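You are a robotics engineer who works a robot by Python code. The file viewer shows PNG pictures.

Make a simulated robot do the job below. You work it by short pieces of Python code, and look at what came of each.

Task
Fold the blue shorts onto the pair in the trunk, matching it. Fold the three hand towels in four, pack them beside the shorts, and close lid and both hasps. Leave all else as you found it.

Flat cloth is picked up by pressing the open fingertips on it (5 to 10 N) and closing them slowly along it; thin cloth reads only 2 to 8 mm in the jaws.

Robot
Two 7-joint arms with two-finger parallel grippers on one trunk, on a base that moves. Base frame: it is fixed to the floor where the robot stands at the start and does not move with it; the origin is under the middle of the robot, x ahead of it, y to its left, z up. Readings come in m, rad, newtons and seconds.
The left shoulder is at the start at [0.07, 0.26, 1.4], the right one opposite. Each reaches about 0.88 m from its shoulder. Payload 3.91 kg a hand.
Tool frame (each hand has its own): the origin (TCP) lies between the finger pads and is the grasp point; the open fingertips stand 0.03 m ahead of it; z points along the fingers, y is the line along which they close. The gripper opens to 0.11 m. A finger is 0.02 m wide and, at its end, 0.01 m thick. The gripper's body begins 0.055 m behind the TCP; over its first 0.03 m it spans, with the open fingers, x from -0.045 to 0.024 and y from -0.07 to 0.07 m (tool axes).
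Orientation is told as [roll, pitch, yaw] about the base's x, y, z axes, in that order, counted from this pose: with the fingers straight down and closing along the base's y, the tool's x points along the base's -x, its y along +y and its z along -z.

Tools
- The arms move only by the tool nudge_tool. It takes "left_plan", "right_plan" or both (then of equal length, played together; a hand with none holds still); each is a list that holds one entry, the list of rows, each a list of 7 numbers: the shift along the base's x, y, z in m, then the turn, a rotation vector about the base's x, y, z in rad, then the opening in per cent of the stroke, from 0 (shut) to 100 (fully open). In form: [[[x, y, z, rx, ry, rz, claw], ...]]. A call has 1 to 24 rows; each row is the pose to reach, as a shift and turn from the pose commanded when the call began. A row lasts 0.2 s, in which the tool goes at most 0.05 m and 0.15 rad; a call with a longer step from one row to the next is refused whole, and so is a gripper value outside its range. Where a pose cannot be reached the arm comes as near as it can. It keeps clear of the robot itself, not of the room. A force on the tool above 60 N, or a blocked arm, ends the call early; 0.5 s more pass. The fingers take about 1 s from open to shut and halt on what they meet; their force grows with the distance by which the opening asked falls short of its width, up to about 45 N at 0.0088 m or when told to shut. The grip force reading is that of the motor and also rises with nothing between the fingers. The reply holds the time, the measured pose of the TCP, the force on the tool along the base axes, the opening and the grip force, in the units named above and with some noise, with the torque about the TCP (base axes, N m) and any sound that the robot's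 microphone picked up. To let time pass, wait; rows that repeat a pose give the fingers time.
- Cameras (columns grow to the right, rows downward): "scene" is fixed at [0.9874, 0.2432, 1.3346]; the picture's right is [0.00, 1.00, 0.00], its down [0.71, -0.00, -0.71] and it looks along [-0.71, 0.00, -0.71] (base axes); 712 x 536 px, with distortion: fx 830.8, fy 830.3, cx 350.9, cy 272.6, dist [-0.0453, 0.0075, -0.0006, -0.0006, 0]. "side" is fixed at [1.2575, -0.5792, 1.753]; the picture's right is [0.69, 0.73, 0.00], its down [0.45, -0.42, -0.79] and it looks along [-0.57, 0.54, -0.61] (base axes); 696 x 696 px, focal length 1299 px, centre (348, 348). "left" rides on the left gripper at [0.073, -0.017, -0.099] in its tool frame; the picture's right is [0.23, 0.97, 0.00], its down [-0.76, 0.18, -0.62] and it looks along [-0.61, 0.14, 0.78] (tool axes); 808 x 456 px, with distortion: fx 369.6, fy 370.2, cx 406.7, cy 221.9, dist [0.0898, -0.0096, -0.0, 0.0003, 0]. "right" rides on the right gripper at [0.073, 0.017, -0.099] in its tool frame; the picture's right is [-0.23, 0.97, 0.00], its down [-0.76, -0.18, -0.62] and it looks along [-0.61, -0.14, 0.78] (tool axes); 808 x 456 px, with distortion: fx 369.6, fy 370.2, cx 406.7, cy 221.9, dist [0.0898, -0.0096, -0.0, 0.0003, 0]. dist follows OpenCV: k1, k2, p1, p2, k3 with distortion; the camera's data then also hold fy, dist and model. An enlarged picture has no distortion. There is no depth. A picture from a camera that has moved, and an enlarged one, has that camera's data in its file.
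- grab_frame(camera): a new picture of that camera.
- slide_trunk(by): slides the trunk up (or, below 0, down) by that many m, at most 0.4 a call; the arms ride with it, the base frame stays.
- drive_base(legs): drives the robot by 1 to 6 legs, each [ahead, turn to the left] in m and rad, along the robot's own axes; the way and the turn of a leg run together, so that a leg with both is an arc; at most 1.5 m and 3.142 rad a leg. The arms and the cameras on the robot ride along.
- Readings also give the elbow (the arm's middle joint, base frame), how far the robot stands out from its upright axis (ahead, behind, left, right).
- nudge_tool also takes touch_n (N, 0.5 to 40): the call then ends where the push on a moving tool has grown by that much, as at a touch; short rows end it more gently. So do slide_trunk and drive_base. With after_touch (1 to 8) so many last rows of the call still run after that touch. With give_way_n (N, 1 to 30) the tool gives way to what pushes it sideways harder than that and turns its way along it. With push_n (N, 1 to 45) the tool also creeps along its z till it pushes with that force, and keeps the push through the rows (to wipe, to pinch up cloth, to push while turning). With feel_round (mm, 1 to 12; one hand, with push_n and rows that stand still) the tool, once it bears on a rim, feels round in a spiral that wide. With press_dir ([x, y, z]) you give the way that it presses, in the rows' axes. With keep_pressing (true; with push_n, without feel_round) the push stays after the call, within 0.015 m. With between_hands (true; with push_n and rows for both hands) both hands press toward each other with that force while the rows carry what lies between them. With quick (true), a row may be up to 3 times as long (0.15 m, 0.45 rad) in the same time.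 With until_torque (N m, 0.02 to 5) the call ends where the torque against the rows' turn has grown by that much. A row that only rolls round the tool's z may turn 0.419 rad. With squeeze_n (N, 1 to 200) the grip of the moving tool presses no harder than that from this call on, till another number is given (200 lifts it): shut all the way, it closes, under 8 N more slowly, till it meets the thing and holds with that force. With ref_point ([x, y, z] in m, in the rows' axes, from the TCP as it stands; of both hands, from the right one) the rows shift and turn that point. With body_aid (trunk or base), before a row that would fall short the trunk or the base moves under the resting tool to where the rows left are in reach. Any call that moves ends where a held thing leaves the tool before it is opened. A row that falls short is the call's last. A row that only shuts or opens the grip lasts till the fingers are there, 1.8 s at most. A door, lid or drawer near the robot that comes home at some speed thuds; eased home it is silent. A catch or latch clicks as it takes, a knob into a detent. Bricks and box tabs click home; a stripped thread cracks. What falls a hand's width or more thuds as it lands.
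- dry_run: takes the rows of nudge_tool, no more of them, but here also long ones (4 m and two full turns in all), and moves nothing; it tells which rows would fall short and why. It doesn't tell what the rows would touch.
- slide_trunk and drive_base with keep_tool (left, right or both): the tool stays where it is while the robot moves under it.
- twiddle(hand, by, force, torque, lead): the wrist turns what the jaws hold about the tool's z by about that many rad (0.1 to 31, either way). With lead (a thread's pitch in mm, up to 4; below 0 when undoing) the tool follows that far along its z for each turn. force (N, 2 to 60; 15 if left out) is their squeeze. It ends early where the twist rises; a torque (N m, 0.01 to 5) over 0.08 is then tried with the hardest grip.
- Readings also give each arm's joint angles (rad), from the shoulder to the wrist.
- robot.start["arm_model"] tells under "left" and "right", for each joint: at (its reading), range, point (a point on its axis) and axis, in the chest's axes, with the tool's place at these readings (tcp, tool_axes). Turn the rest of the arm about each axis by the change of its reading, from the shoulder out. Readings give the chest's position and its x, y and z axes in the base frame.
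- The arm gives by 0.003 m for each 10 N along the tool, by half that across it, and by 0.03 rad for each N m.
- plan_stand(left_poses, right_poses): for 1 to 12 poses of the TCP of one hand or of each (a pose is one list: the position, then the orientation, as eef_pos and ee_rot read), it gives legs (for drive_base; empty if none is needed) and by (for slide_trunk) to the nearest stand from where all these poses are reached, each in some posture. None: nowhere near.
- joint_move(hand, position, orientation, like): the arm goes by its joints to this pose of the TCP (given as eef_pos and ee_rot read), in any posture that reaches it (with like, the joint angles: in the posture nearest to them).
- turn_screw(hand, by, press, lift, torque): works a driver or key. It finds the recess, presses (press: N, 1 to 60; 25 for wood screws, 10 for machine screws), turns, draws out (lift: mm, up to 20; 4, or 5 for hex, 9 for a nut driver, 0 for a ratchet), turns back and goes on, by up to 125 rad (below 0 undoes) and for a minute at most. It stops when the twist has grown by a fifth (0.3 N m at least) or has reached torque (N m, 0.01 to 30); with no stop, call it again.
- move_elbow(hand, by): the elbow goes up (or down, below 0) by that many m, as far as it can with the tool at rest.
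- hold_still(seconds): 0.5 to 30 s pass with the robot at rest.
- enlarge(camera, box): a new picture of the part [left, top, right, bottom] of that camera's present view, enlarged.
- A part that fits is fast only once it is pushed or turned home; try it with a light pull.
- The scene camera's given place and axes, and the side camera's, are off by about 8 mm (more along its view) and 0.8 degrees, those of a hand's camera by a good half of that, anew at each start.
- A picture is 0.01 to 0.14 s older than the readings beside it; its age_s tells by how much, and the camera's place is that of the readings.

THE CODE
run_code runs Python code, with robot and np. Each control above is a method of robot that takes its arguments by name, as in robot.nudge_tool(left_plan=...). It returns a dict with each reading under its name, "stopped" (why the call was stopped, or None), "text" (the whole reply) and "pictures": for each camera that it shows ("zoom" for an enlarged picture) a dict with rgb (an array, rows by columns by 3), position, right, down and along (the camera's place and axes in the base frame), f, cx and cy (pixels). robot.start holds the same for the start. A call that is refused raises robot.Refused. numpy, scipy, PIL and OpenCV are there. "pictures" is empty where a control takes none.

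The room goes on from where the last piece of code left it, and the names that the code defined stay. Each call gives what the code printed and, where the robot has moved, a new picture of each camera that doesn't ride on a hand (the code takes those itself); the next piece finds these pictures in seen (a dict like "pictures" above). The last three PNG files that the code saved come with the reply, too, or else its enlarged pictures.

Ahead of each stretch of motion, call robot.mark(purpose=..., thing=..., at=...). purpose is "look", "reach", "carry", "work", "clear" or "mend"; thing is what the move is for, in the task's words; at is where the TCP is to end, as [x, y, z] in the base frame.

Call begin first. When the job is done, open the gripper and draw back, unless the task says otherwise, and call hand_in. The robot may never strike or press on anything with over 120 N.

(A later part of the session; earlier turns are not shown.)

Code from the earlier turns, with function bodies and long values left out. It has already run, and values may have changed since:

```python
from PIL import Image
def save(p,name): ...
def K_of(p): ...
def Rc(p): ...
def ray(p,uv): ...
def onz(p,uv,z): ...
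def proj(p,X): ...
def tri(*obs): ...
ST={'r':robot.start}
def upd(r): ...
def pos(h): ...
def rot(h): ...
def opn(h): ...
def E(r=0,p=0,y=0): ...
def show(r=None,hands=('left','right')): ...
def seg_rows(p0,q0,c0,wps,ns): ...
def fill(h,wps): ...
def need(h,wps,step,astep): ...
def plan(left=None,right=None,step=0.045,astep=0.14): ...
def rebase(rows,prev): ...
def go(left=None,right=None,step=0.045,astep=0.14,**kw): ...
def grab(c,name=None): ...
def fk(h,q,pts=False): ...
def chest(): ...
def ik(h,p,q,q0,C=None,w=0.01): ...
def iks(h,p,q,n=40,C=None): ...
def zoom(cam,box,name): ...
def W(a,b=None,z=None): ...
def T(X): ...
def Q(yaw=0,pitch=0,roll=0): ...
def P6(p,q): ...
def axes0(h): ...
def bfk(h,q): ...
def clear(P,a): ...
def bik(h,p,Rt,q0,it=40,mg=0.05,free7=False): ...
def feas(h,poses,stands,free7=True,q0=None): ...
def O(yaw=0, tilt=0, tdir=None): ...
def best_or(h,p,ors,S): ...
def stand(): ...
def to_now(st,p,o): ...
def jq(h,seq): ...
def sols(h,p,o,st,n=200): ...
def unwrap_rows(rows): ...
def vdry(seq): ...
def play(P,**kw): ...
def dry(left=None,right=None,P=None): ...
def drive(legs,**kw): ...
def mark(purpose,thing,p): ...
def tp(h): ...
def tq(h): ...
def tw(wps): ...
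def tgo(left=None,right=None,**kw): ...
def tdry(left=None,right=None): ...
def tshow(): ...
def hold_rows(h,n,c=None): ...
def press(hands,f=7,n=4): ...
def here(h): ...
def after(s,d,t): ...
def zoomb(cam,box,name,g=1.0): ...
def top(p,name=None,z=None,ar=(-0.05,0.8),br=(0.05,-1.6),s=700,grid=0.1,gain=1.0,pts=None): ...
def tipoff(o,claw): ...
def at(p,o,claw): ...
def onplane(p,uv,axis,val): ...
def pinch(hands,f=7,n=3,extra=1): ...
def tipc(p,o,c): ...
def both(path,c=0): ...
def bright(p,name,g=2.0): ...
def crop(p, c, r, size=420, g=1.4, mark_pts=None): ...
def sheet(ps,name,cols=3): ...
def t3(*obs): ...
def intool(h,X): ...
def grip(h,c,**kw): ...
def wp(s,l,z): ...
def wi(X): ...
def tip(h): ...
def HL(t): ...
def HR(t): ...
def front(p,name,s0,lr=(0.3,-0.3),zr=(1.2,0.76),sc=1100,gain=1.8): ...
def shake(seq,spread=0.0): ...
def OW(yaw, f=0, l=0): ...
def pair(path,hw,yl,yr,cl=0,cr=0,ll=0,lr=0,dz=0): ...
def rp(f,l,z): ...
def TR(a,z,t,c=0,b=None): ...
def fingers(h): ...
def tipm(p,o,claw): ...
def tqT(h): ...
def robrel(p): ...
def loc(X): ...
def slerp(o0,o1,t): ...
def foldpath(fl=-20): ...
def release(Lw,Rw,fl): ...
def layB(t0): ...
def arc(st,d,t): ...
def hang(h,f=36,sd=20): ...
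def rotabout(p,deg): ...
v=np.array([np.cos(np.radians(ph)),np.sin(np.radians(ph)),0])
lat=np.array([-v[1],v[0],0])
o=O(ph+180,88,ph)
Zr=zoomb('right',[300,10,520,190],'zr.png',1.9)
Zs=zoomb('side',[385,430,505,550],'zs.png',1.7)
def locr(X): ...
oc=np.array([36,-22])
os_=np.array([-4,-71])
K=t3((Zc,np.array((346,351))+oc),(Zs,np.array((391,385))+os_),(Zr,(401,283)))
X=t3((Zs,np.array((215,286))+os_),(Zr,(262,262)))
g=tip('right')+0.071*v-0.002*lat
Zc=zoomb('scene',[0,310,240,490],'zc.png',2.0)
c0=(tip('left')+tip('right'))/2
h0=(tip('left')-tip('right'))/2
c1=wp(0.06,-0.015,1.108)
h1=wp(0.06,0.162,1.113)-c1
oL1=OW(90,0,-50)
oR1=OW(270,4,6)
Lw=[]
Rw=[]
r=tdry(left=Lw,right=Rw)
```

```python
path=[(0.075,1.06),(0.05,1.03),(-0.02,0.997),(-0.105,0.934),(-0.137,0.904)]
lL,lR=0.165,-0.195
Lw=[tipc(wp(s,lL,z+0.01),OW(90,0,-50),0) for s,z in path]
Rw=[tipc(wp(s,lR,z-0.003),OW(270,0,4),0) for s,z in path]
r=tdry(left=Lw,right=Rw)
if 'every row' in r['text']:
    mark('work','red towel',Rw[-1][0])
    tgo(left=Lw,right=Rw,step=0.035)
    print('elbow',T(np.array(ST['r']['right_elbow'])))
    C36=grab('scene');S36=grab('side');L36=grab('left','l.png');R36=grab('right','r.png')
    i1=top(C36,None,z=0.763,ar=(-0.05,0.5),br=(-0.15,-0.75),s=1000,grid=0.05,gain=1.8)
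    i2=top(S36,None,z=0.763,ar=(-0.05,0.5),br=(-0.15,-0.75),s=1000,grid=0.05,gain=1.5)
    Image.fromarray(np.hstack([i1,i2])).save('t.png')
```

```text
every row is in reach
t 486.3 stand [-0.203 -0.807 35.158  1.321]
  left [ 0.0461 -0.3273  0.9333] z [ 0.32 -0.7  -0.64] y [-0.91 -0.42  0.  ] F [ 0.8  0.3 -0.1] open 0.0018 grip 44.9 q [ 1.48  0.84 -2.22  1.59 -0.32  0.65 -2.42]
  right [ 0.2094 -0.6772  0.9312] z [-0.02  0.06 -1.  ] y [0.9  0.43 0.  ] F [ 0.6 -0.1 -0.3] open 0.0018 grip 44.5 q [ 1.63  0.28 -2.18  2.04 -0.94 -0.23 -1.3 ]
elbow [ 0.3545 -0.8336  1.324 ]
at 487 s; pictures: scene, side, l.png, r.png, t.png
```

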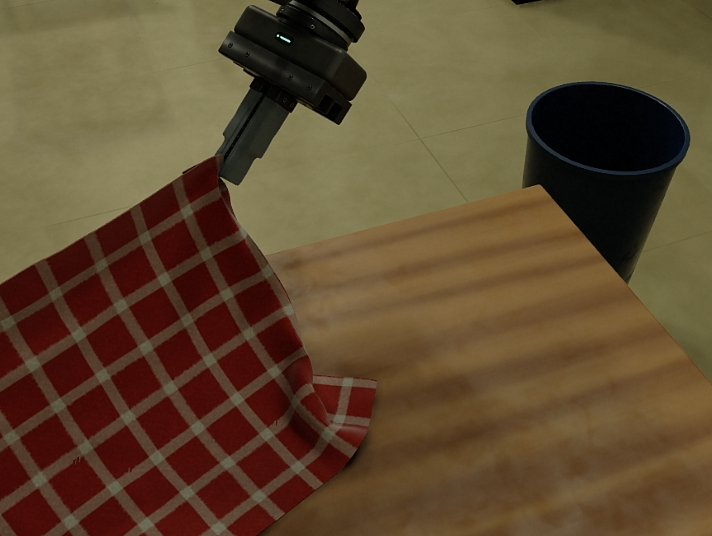

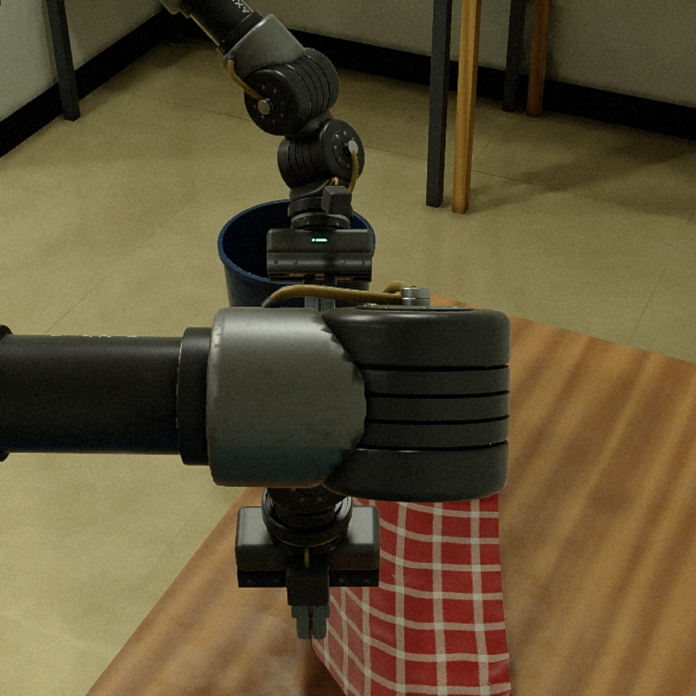

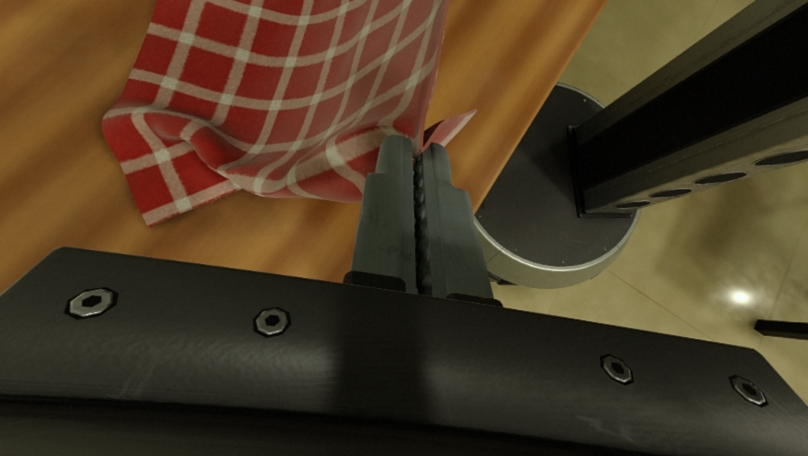

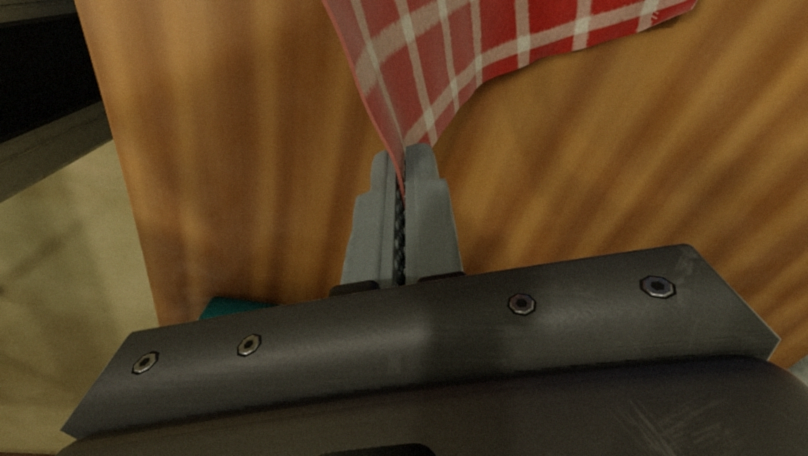

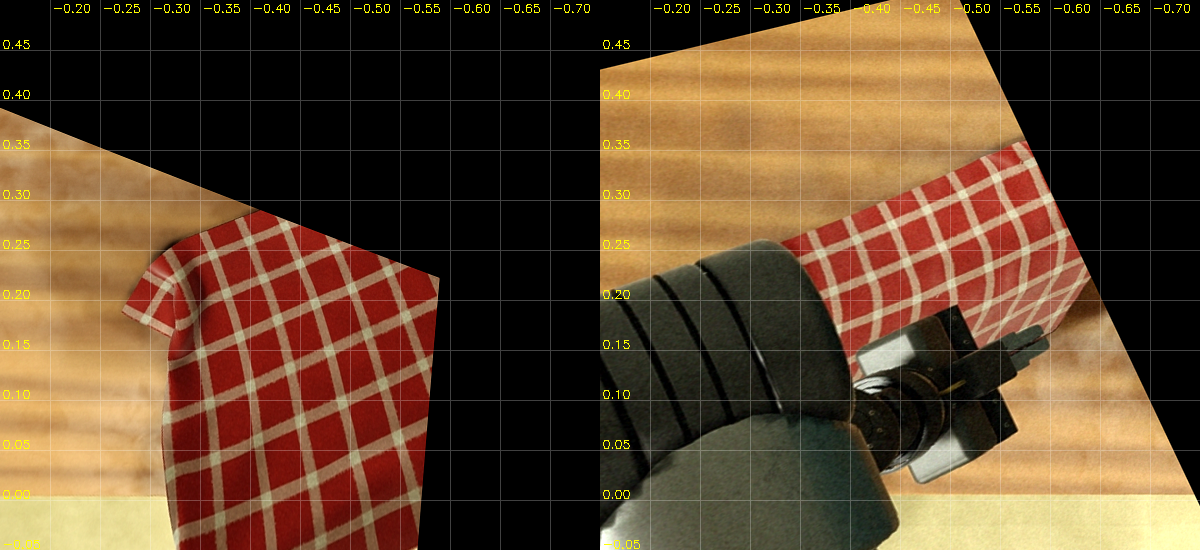

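```python
path=[(0.075,1.06),(0.05,1.03),(-0.02,0.997),(-0.105,0.934),(-0.137,0.904)]
for dy,ti in ((45,45),(55,40),(65,35),(75,30),(90,25)):
    oL=O(115-dy,ti,-65-dy)
    Lw=[tipc(wp(-0.04,lL,1.03),slerp(tq('left'),oL,0.6),0),tipc(wp(0.06,lL,1.11),oL,0)]+[tipc(wp(s,lL,z+0.01),oL,0) for s,z in path]
    print(dy,ti,end=' ');tdry(left=Lw)
```

```text
45 45 left hand would fall short: row 4, 5, 6, 7, 8, 9, 10, 11, 12 (row 4: joint 3 at its end (1 is at the shoulder); short by 0.004 m and 0.017 rad; another posture of the arm reaches the last pose; with body_aid the robot looks for a place from which the rows are in reach)
55 40 left hand would fall short: row 4, 5, 6, 7, 8, 9, 10, 11, 12, 13 (row 4: joint 3, 7 at its end (1 is at the shoulder); short by 0.023 m and 0.07 rad; another posture of the arm reaches the last pose; with body_aid the robot looks for a place from which the rows are in reach)
65 35 left hand would fall short: row 5, 6, 7, 8, 9, 10, 11, 12, 13, 14 (row 5: joint 3, 7 at its end (1 is at the shoulder); short by 0.038 m and 0.122 rad; another posture of the arm reaches the last pose; with body_aid the robot looks for a place from which the rows are in reach)
75 30 left hand would fall short: row 5, 6, 7, 8, 9, 10, 11, 12, 13, 14, 15 (row 5: joint 3, 7 at its end (1 is at the shoulder); short by 0.007 m and 0.035 rad; another posture of the arm reaches the last pose; with body_aid the robot looks for a place from which the rows are in reach)
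90 25 left hand would fall short: row 5, 6, 7, 8, 9, 10, 11, 12, 13, 14, 15, 16 (row 5: joint 3, 7 at its end (1 is at the shoulder); short by 0.025 m and 0.157 rad; another posture of the arm reaches the last pose; with body_aid the robot looks for a place from which the rows are in reach)
at 487 s; pictures: scene, side
```

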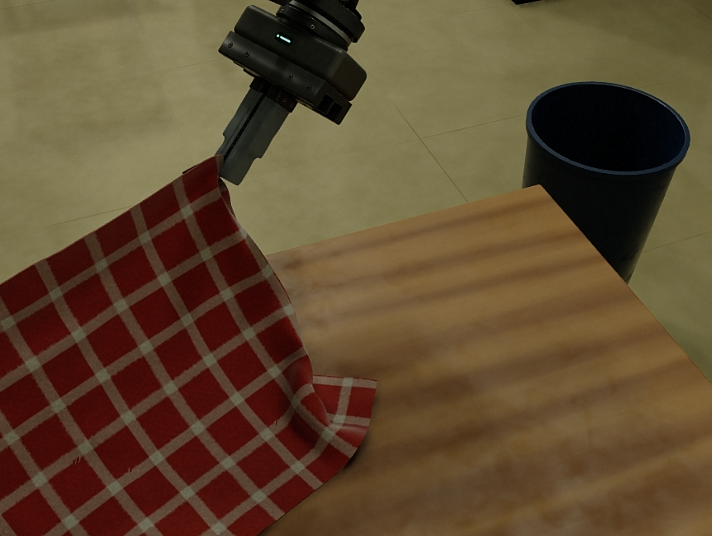

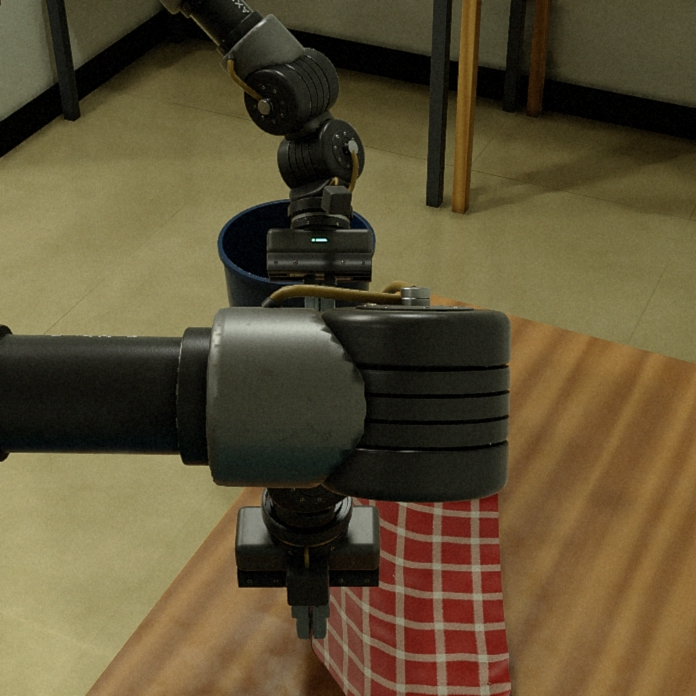

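```python
lL,lR=0.14,-0.22
def HLr(s,z,yaw,ti,td): return tipc(wp(s,lL,z),O(yaw,ti,td),0)
def HRr(s,z,f=0): return tipc(wp(s,lR,z),OW(270,f,4),0)
for yw,ti in ((70,45),(62,42),(55,40)):
    Lw=[HLr(-0.125,1.02,90,48,-90),HLr(-0.115,1.115,yw,ti,yw-180)]
    print(yw,end=' ');tdry(left=Lw)
Lw=[HLr(-0.125,1.02,90,48,-90),HLr(-0.115,1.115,70,45,-110),HLr(-0.115,1.07,70,45,-110),HLr(-0.095,1.04,72,43,-108),HLr(-0.03,1.007,80,38,-95),HLr(0.055,0.944,92,30,-70),HLr(0.085,0.914,98,28,-55),HLr(0.035,0.895,88,22,-45),HLr(-0.03,0.84,75,20,-10),HLr(-0.075,0.78,66,22,20)]
Rw=[HRr(-0.125,1.007),HRr(-0.115,1.102),HRr(-0.115,1.057),HRr(-0.095,1.027),HRr(-0.03,0.994),HRr(0.055,0.931),HRr(0.085,0.901),HRr(0.04,0.882,10),HRr(-0.02,0.826,20),HRr(-0.06,0.778,30)]
tdry(left=Lw[:7],right=Rw[:7]);vdry([(stand(),{'left':l,'right':r}) for l,r in zip(Lw,Rw)])
```

```text
70 every row is in reach
62 left hand would fall short: row 6 (row 6: joint 3, 7 at its end (1 is at the shoulder); short by 0.003 m and 0.017 rad; another posture of the arm reaches the last pose; with body_aid the robot looks for a place from which the rows are in reach)
55 left hand would fall short: row 7 (row 7: joint 3, 7 at its end (1 is at the shoulder); short by 0.021 m and 0.122 rad; another posture of the arm reaches the last pose; with body_aid the robot looks for a place from which the rows are in reach)
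every row is in reach
every row is in reach
at 487 s; pictures: scene, side
```

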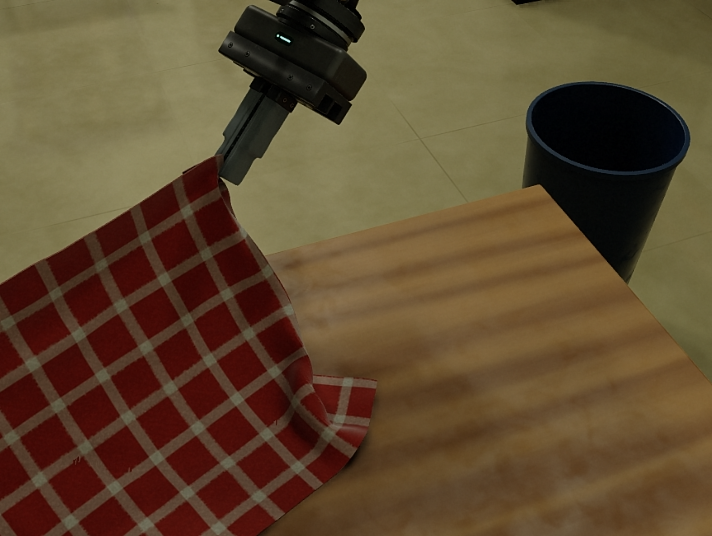

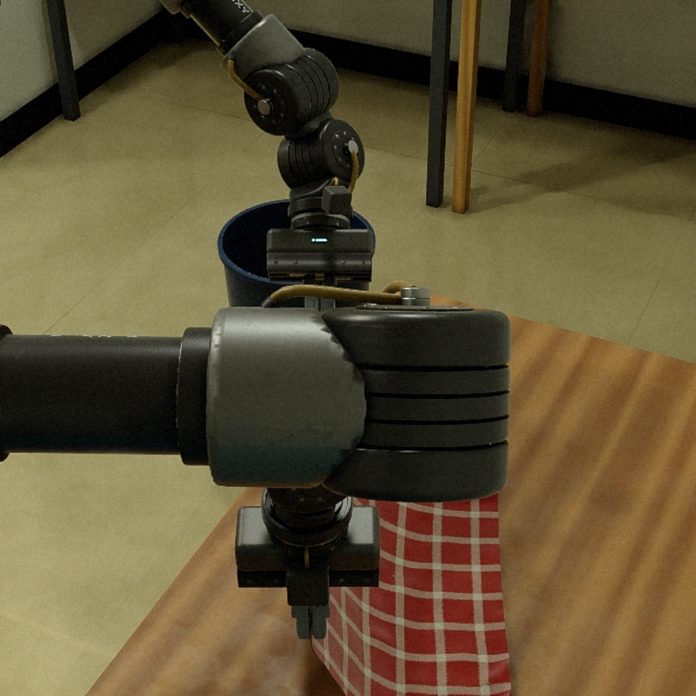

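```python
mark('mend','red towel',Lw[1][0])
tgo(left=Lw[:2],right=Rw[:2],step=0.04)
print('elbow',T(np.array(ST['r']['right_elbow'])))
C37=grab('scene');S37=grab('side');L37=grab('left','l.png');R37=grab('right','r.png')
front(C37,'f.png',-0.115,gain=2.0)
```

```text
t 489.6 stand [-0.203 -0.807 35.153  1.321]
  left [ 0.0935 -0.343   1.1357] z [-0.24 -0.67 -0.7 ] y [-0.94  0.34  0.  ] F [0.3 0.4 0. ] open 0.0018 grip 45.2 q [ 2.02  0.37 -2.52  1.44 -0.62  1.29 -2.86]
  right [ 0.2397 -0.6905  1.1316] z [-0.03  0.07 -1.  ] y [0.91 0.42 0.  ] F [ 0.7 -0.3 -0.5] open 0.0018 grip 45.0 q [ 2.09  0.44 -2.02  2.21 -1.05  0.23 -1.23]
elbow [ 0.3397 -0.9105  1.485 ]
at 490 s; pictures: scene, side, l.png, r.png, f.png
```

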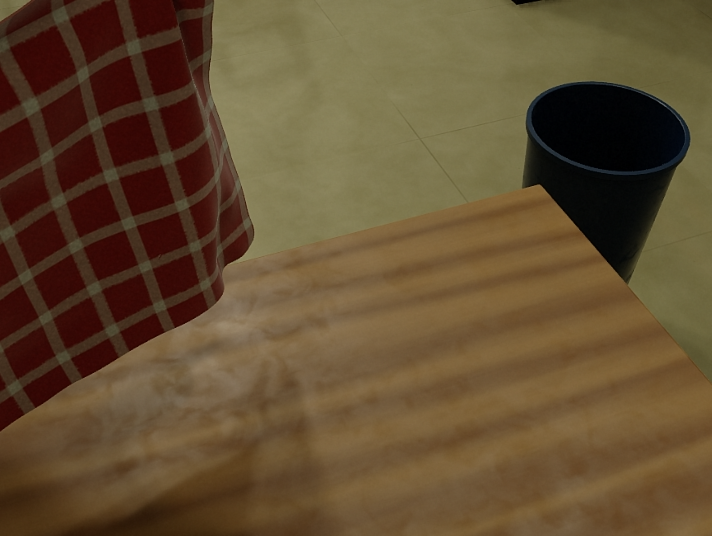

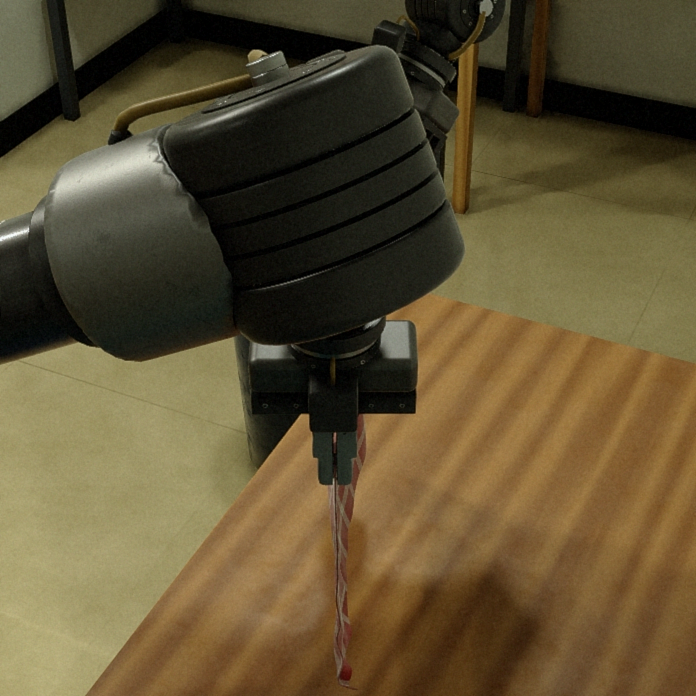

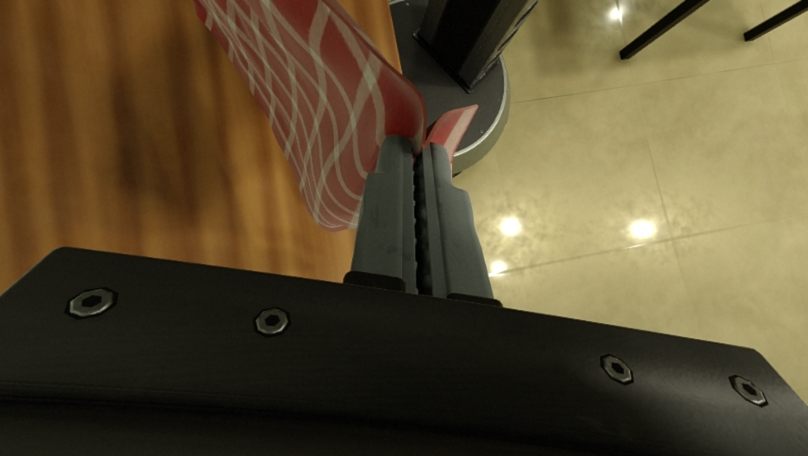

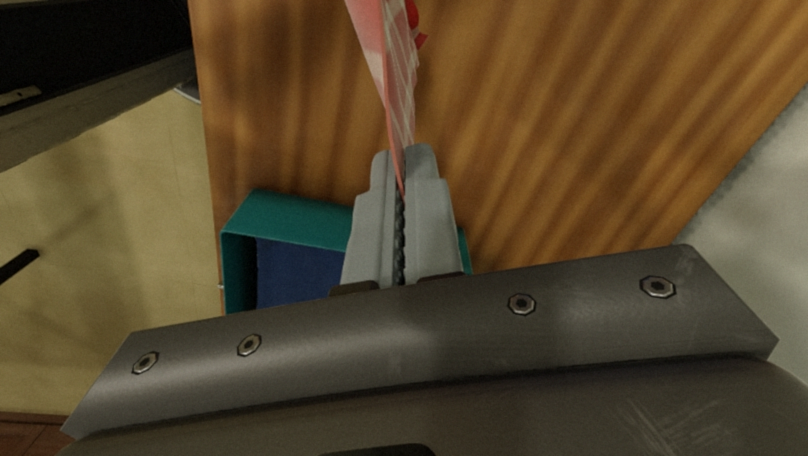

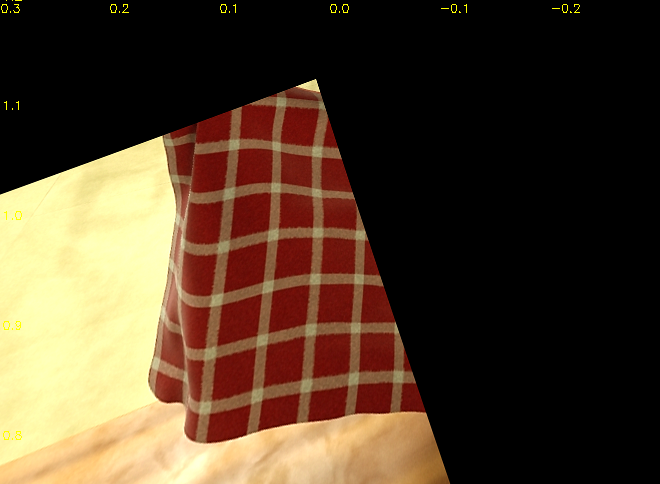

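```python
Zs=zoomb('side',[290,596,390,696],'zs.png',1.8)
Zr=zoomb('right',[340,0,490,85],'zr.png',1.6)
c=crop(R36,T(onz(R36,(670,12),0.763)),0.05,size=600,g=1.6);save(c,'c.png')
```

```text
at 492 s; pictures: zs.png, zr.png, c.png
```

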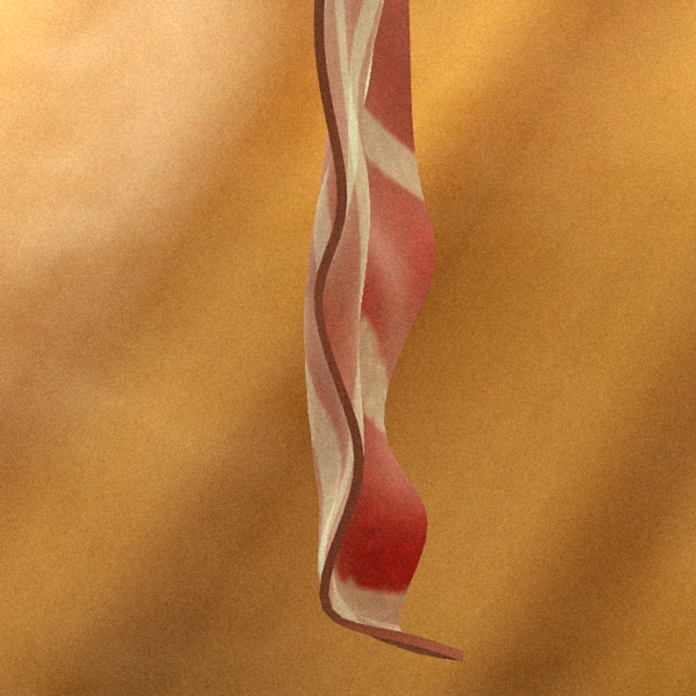

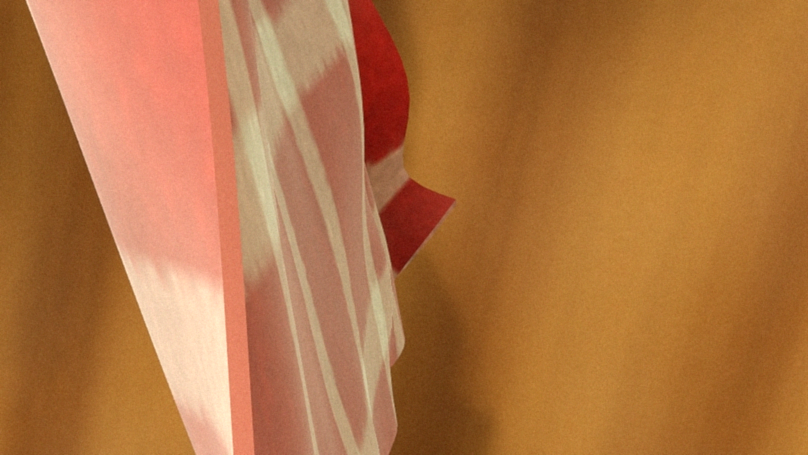

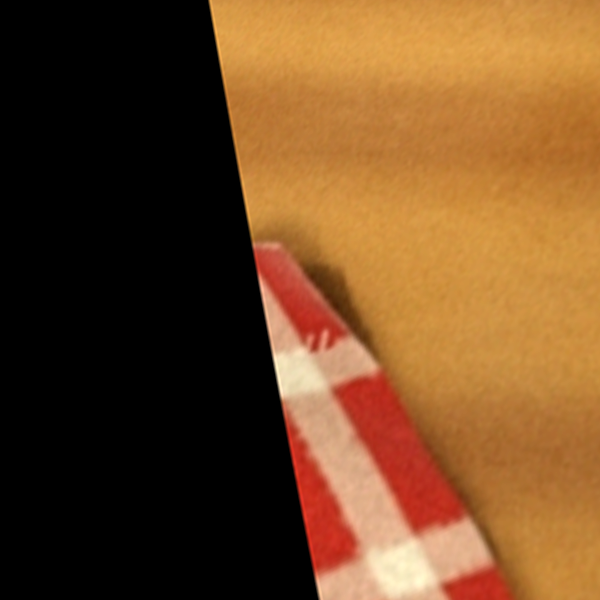

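```python
mark('work','red towel',Rw[6][0])
tgo(left=Lw[2:7],right=Rw[2:7],step=0.035)
print('elbow',T(np.array(ST['r']['right_elbow'])))
C38=grab('scene');S38=grab('side');L38=grab('left','l.png');R38=grab('right','r.png')
```

```text
t 495.4 stand [-0.202 -0.807 35.158  1.32 ]
  left [ 0.2606 -0.2648  0.9416] z [ 0.27 -0.38 -0.88] y [-0.96 -0.19 -0.21] F [ 1.   0.3 -0.2] open 0.0018 grip 44.6 q [ 1.52  0.22 -2.35  0.77 -0.44  0.81 -2.57]
  right [ 0.4213 -0.6047  0.9309] z [-0.03  0.06 -1.  ] y [ 0.91  0.42 -0.  ] F [ 0.6 -0.4 -0.6] open 0.0018 grip 44.8 q [ 1.6   0.23 -2.23  1.15 -0.91  0.3  -1.96]
elbow [ 0.3471 -0.8168  1.3121]
at 496 s; pictures: scene, side, l.png, r.png
```

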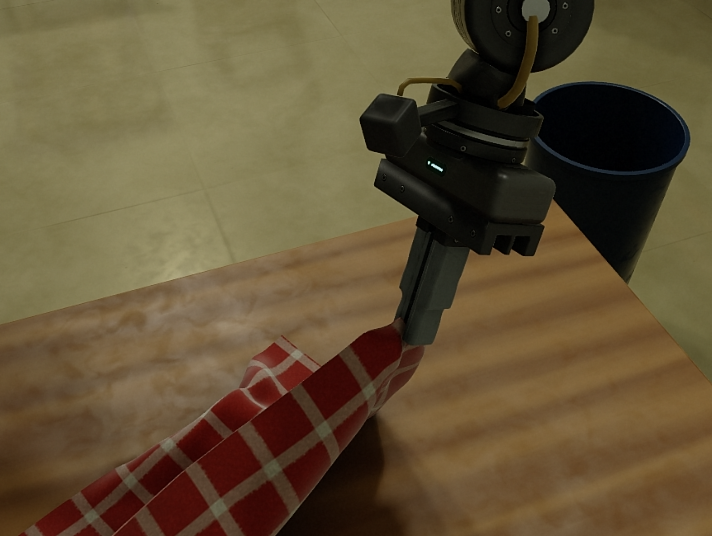

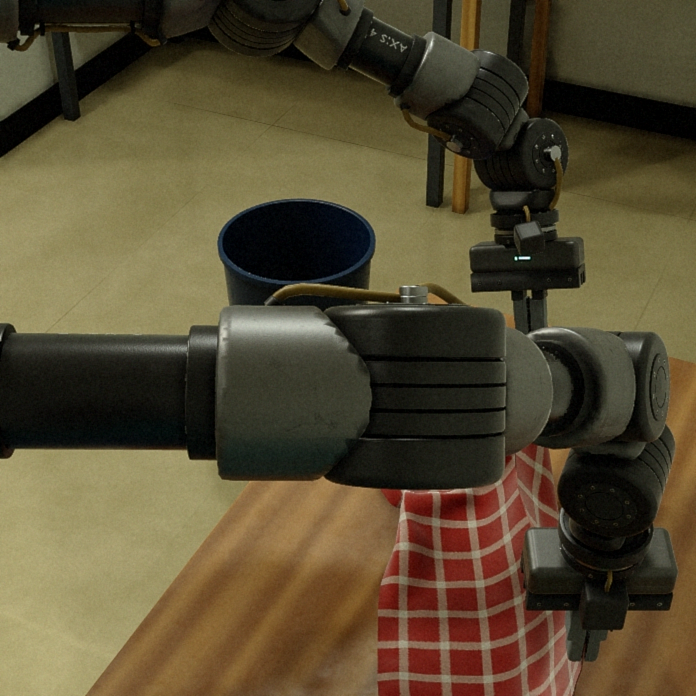

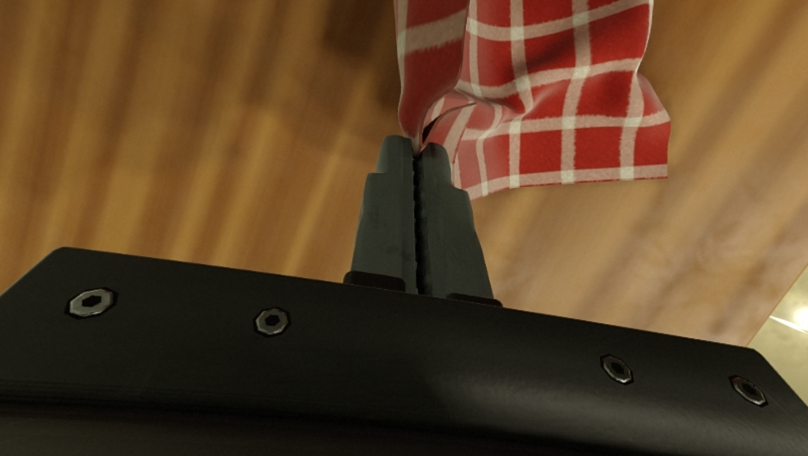

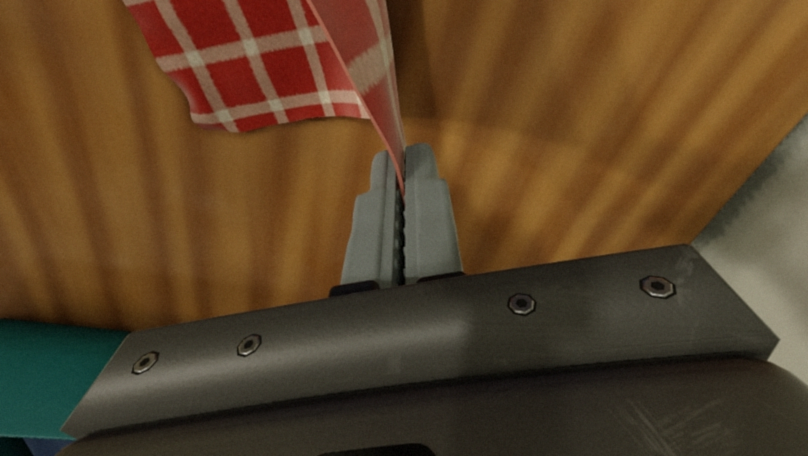

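```python
Zl=zoomb('left',[380,0,720,220],'zl.png',1.4)
print('LN corner',wi(T(onz(L38,(668,177),0.763))),wi(T(onz(C38,(281,336),0.763))))
print('L edge',wi(T(onz(L38,(520,187),0.764))))
print('L hem',wi(T(onz(L38,(652,5),0.763))),wi(T(onz(L38,(638,73),0.763))))
print('R hem',[wi(T(onz(R38,uv,0.763))).round(4) for uv in ((123,3),(160,70),(192,122),(236,132),(330,117))])
print('side hem',[wi(T(onz(S38,uv,0.763))).round(4) for uv in ((380,585),(377,690))])
Zr=zoomb('right',[100,0,400,170],'zr.png',1.4)
```

```text
LN corner [-0.0861  0.1617  0.763 ] [-0.0805  0.156   0.763 ]
L edge [0.0156 0.1655 0.764 ]
L hem [-0.0634  0.0481  0.763 ] [-0.0599  0.0892  0.763 ]
R hem [array([-0.0763, -0.1419,  0.763 ]), array([-0.0787, -0.1797,  0.763 ]), array([-0.0784, -0.2159,  0.763 ]), array([-0.051 , -0.2293,  0.763 ]), array([ 0.0221, -0.233 ,  0.763 ])]
side hem [array([-0.0752, -0.0361,  0.763 ]), array([-0.0796, -0.1644,  0.763 ])]
at 496 s; pictures: zl.png, zr.png
```

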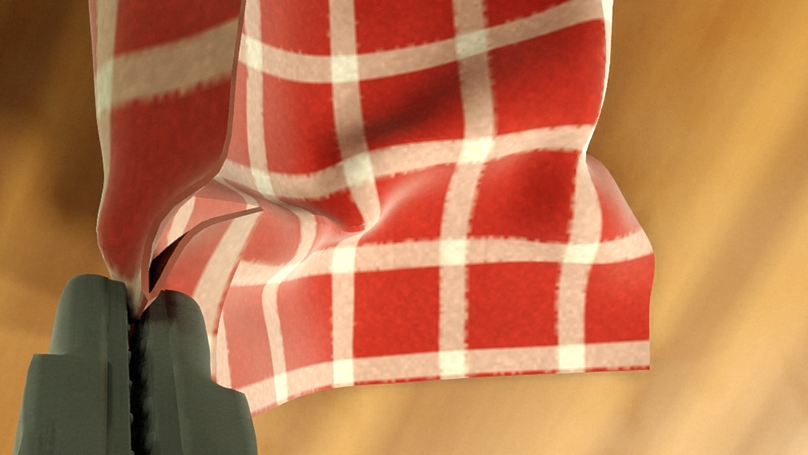

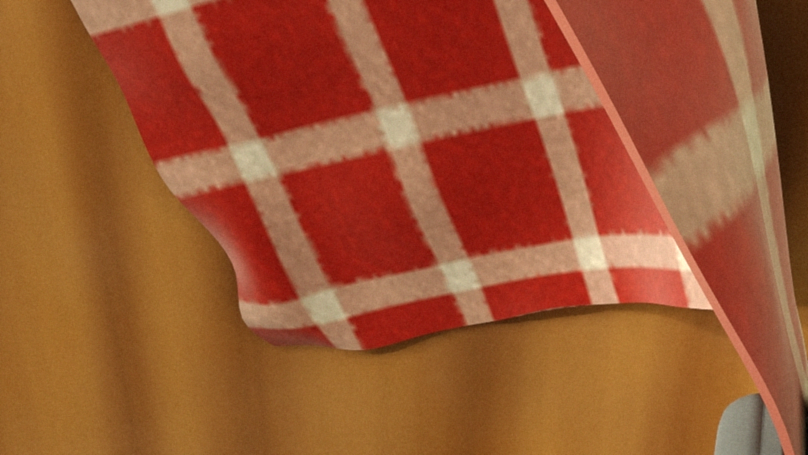

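```python
lL,lR=0.138,-0.222
def fold2(yw,ti):
    Lw=[HLr(0.04,0.896,88,24,-35),HLr(-0.022,0.842,(88+yw)/2,ti*0.8,10),HLr(-0.062,0.784,yw,ti,yw-12)]
    Rw=[HRr(0.045,0.882,10),HRr(-0.01,0.828,22),HRr(-0.046,0.780,32)]
    return Lw,Rw
for yw,ti in ((66,30),(60,35),(55,38),(50,38),(45,38)):
    Lw,Rw=fold2(yw,ti);print(yw,ti,end=' ')
    tdry(left=Lw+[HLr(-0.065,0.83,yw+5,ti,yw-10)],right=Rw+[tipc(wp(-0.05,-0.255,0.79),OW(270,32,4),14)])
```

```text
66 30 every row is in reach
60 35 every row is in reach
55 38 every row is in reach
50 38 left hand would fall short: row 8 (row 8: joint 3, 7 at its end (1 is at the shoulder); short by 0.026 m and 0.175 rad; another posture of the arm reaches the last pose; with body_aid the robot looks for a place from which the rows are in reach)
45 38 left hand would fall short: row 6, 7, 8 (row 6: joint 3, 7 at its end (1 is at the shoulder); short by 0.018 m and 0.122 rad; another posture of the arm reaches the last pose; with body_aid the robot looks for a place from which the rows are in reach)
at 496 s; pictures: scene, side
```

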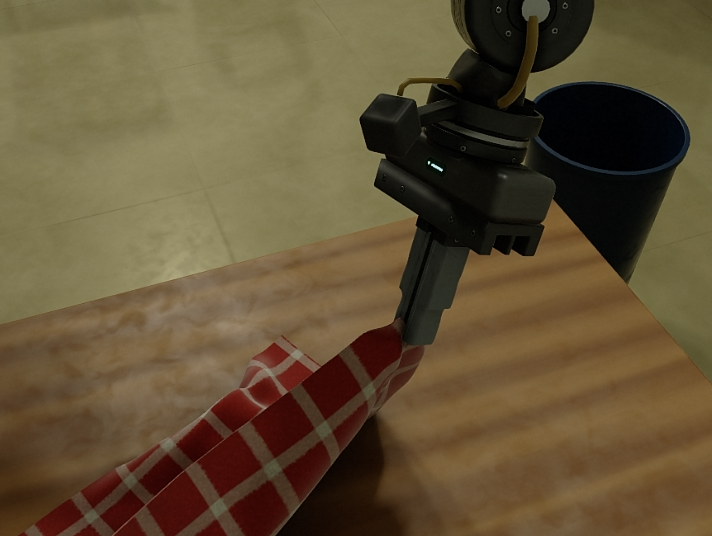

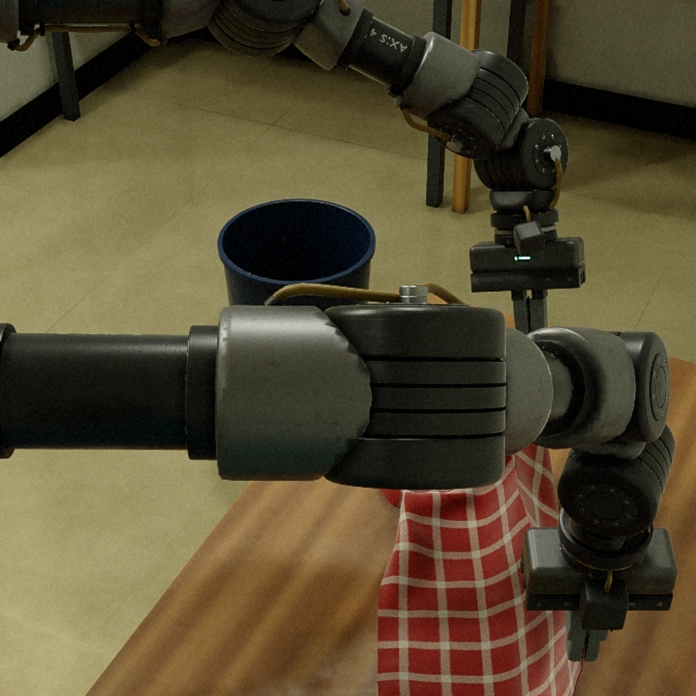

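```python
Lw,Rw=fold2(56,38)
mark('work','red towel',Rw[-1][0])
tgo(left=Lw,right=Rw,step=0.032)
C39=grab('scene');S39=grab('side');L39=grab('left','l.png');R39=grab('right','r.png')
Zc=zoomb('scene',[160,270,420,466],'zc.png',1.8)
```

```text
t 498.3 stand [-0.203 -0.807 35.158  1.32 ]
  left [ 0.1222 -0.3541  0.8065] z [ 0.45  0.43 -0.79] y [-0.8   0.59 -0.13] F [0.5 0.1 0. ] open 0.0018 grip 45.0 q [ 1.36  0.18 -2.47  1.65 -0.66 -0.93 -2.9 ]
  right [ 0.2876 -0.6692  0.8056] z [ 0.46  0.28 -0.84] y [0.77 0.34 0.53] F [ 1.2 -0.2 -0.1] open 0.0018 grip 44.9 q [ 1.23  0.34 -2.2   1.77 -0.74 -1.   -1.7 ]
at 498 s; pictures: scene, side, l.png, r.png, zc.png
```

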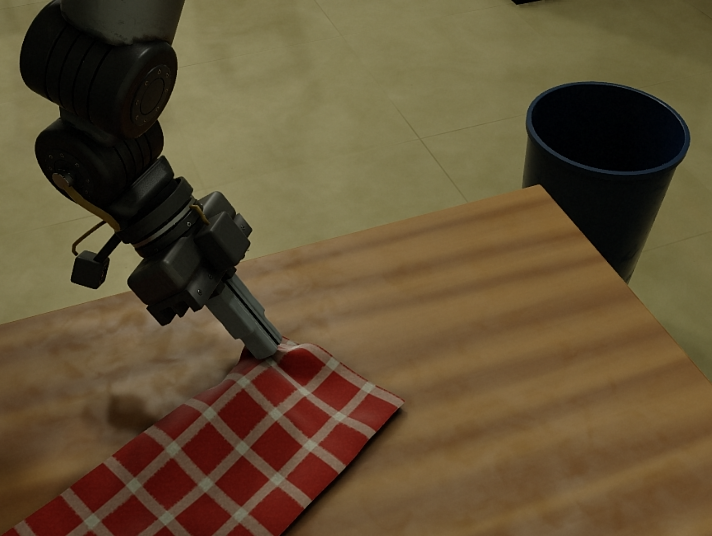

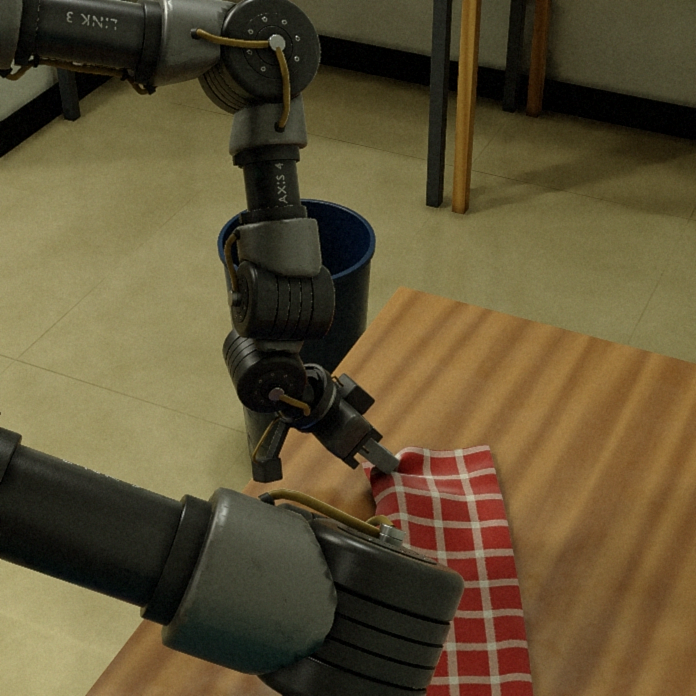

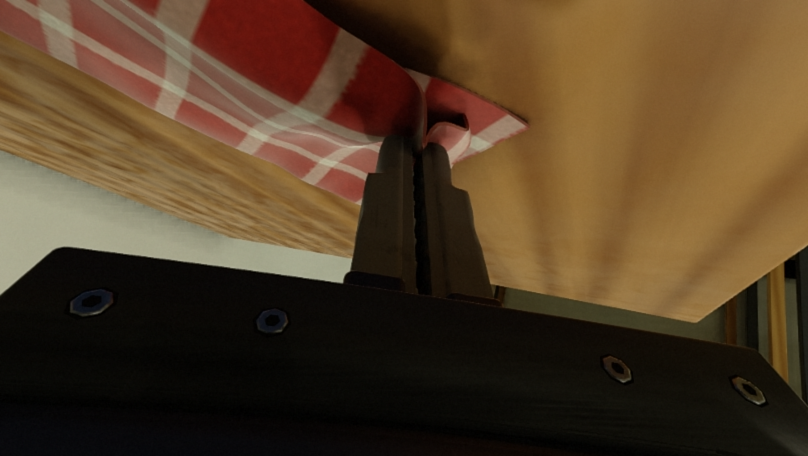

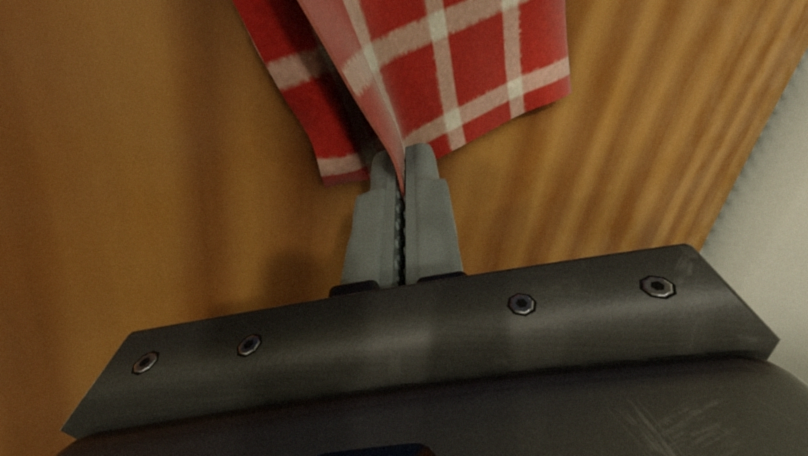

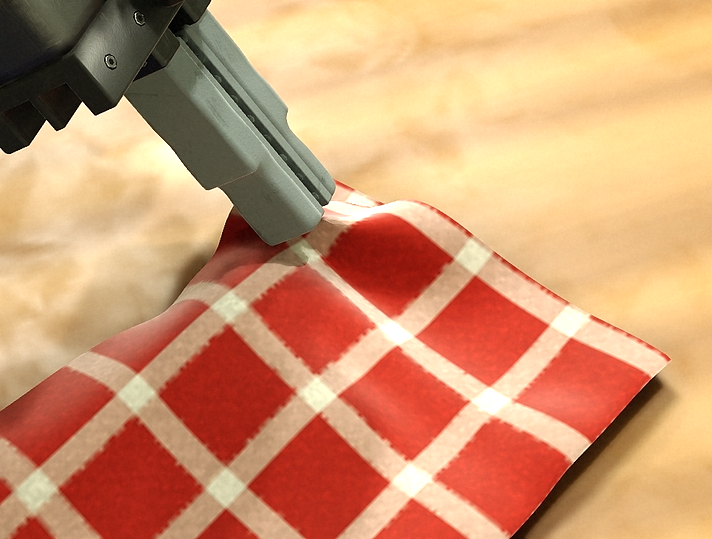

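```python
print('R lower corner',wi(T(onz(R39,(322,183),0.763))),'L lower',wi(T(onz(L39,(529,125),0.763))),'fold',wi(T(onz(R39,(571,95),0.775))),wi(T(onz(C39,(404,402),0.778))))
oL=tq('left');oR=tq('right')
L=[tipc(wp(-0.063,0.146,0.781),oL,0),tipc(wp(-0.063,0.150,0.781),oL,30),tipc(wp(-0.07,0.158,0.80),oL,34),tipc(wp(-0.08,0.18,0.87),O(72,25,40),34)]
R=[tipc(wp(-0.047,-0.223,0.779),oR,0),tipc(wp(-0.048,-0.224,0.781),oR,14),tipc(wp(-0.052,-0.256,0.788),oR,16),tipc(wp(-0.055,-0.25,0.86),OW(255,20,4),26)]
r=tdry(left=L,right=R)
if 'every row' in r['text']:
    mark('clear','red towel',R[-1][0])
    tgo(left=L[:2],right=R[:2])
    tgo(left=L[2:],right=R[2:],step=0.03)
    C40=grab('scene');S40=grab('side');L40=grab('left','l.png');R40=grab('right','r.png')
    Zc=zoomb('scene',[160,270,420,466],'zc.png',1.8)
```

```text
R lower corner [-0.0767 -0.22    0.763 ] L lower [-0.1005  0.1569  0.763 ] fold [ 0.0518 -0.2306  0.775 ] [0.055  0.1691 0.778 ]
every row is in reach
t 499.3 stand [-0.203 -0.807 35.153  1.32 ]
  left [ 0.1155 -0.3432  0.8048] z [ 0.44  0.43 -0.79] y [-0.8   0.59 -0.13] F [0.4 0.2 0.1] open 0.0328 grip 0.1 q [ 1.37  0.2  -2.5   1.66 -0.61 -0.93 -2.93]
  right [ 0.2878 -0.6713  0.8063] z [ 0.46  0.28 -0.84] y [0.77 0.34 0.53] F [ 1.1 -0.3 -0.1] open 0.0148 grip 0.0 q [ 1.23  0.35 -2.2   1.78 -0.74 -1.01 -1.7 ]
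t 500.8 stand [-0.203 -0.807 35.15   1.321]
  left [ 0.0919 -0.3195  0.8977] z [ 0.33  0.27 -0.91] y [-0.91  0.34 -0.23] F [ 0.4  0.1 -0.3] open 0.0378 grip 0.0 q [ 1.56  0.46 -2.28  1.89 -0.81 -0.65 -2.75]
  right [ 0.2975 -0.6961  0.8878] z [ 0.28  0.21 -0.94] y [0.94 0.14 0.31] F [ 1.1 -0.1 -0.3] open 0.0288 grip 0.0 q [ 1.36  0.51 -1.97  1.96 -1.08 -0.7  -1.33]
at 501 s; pictures: scene, side, l.png, r.png, zc.png
```

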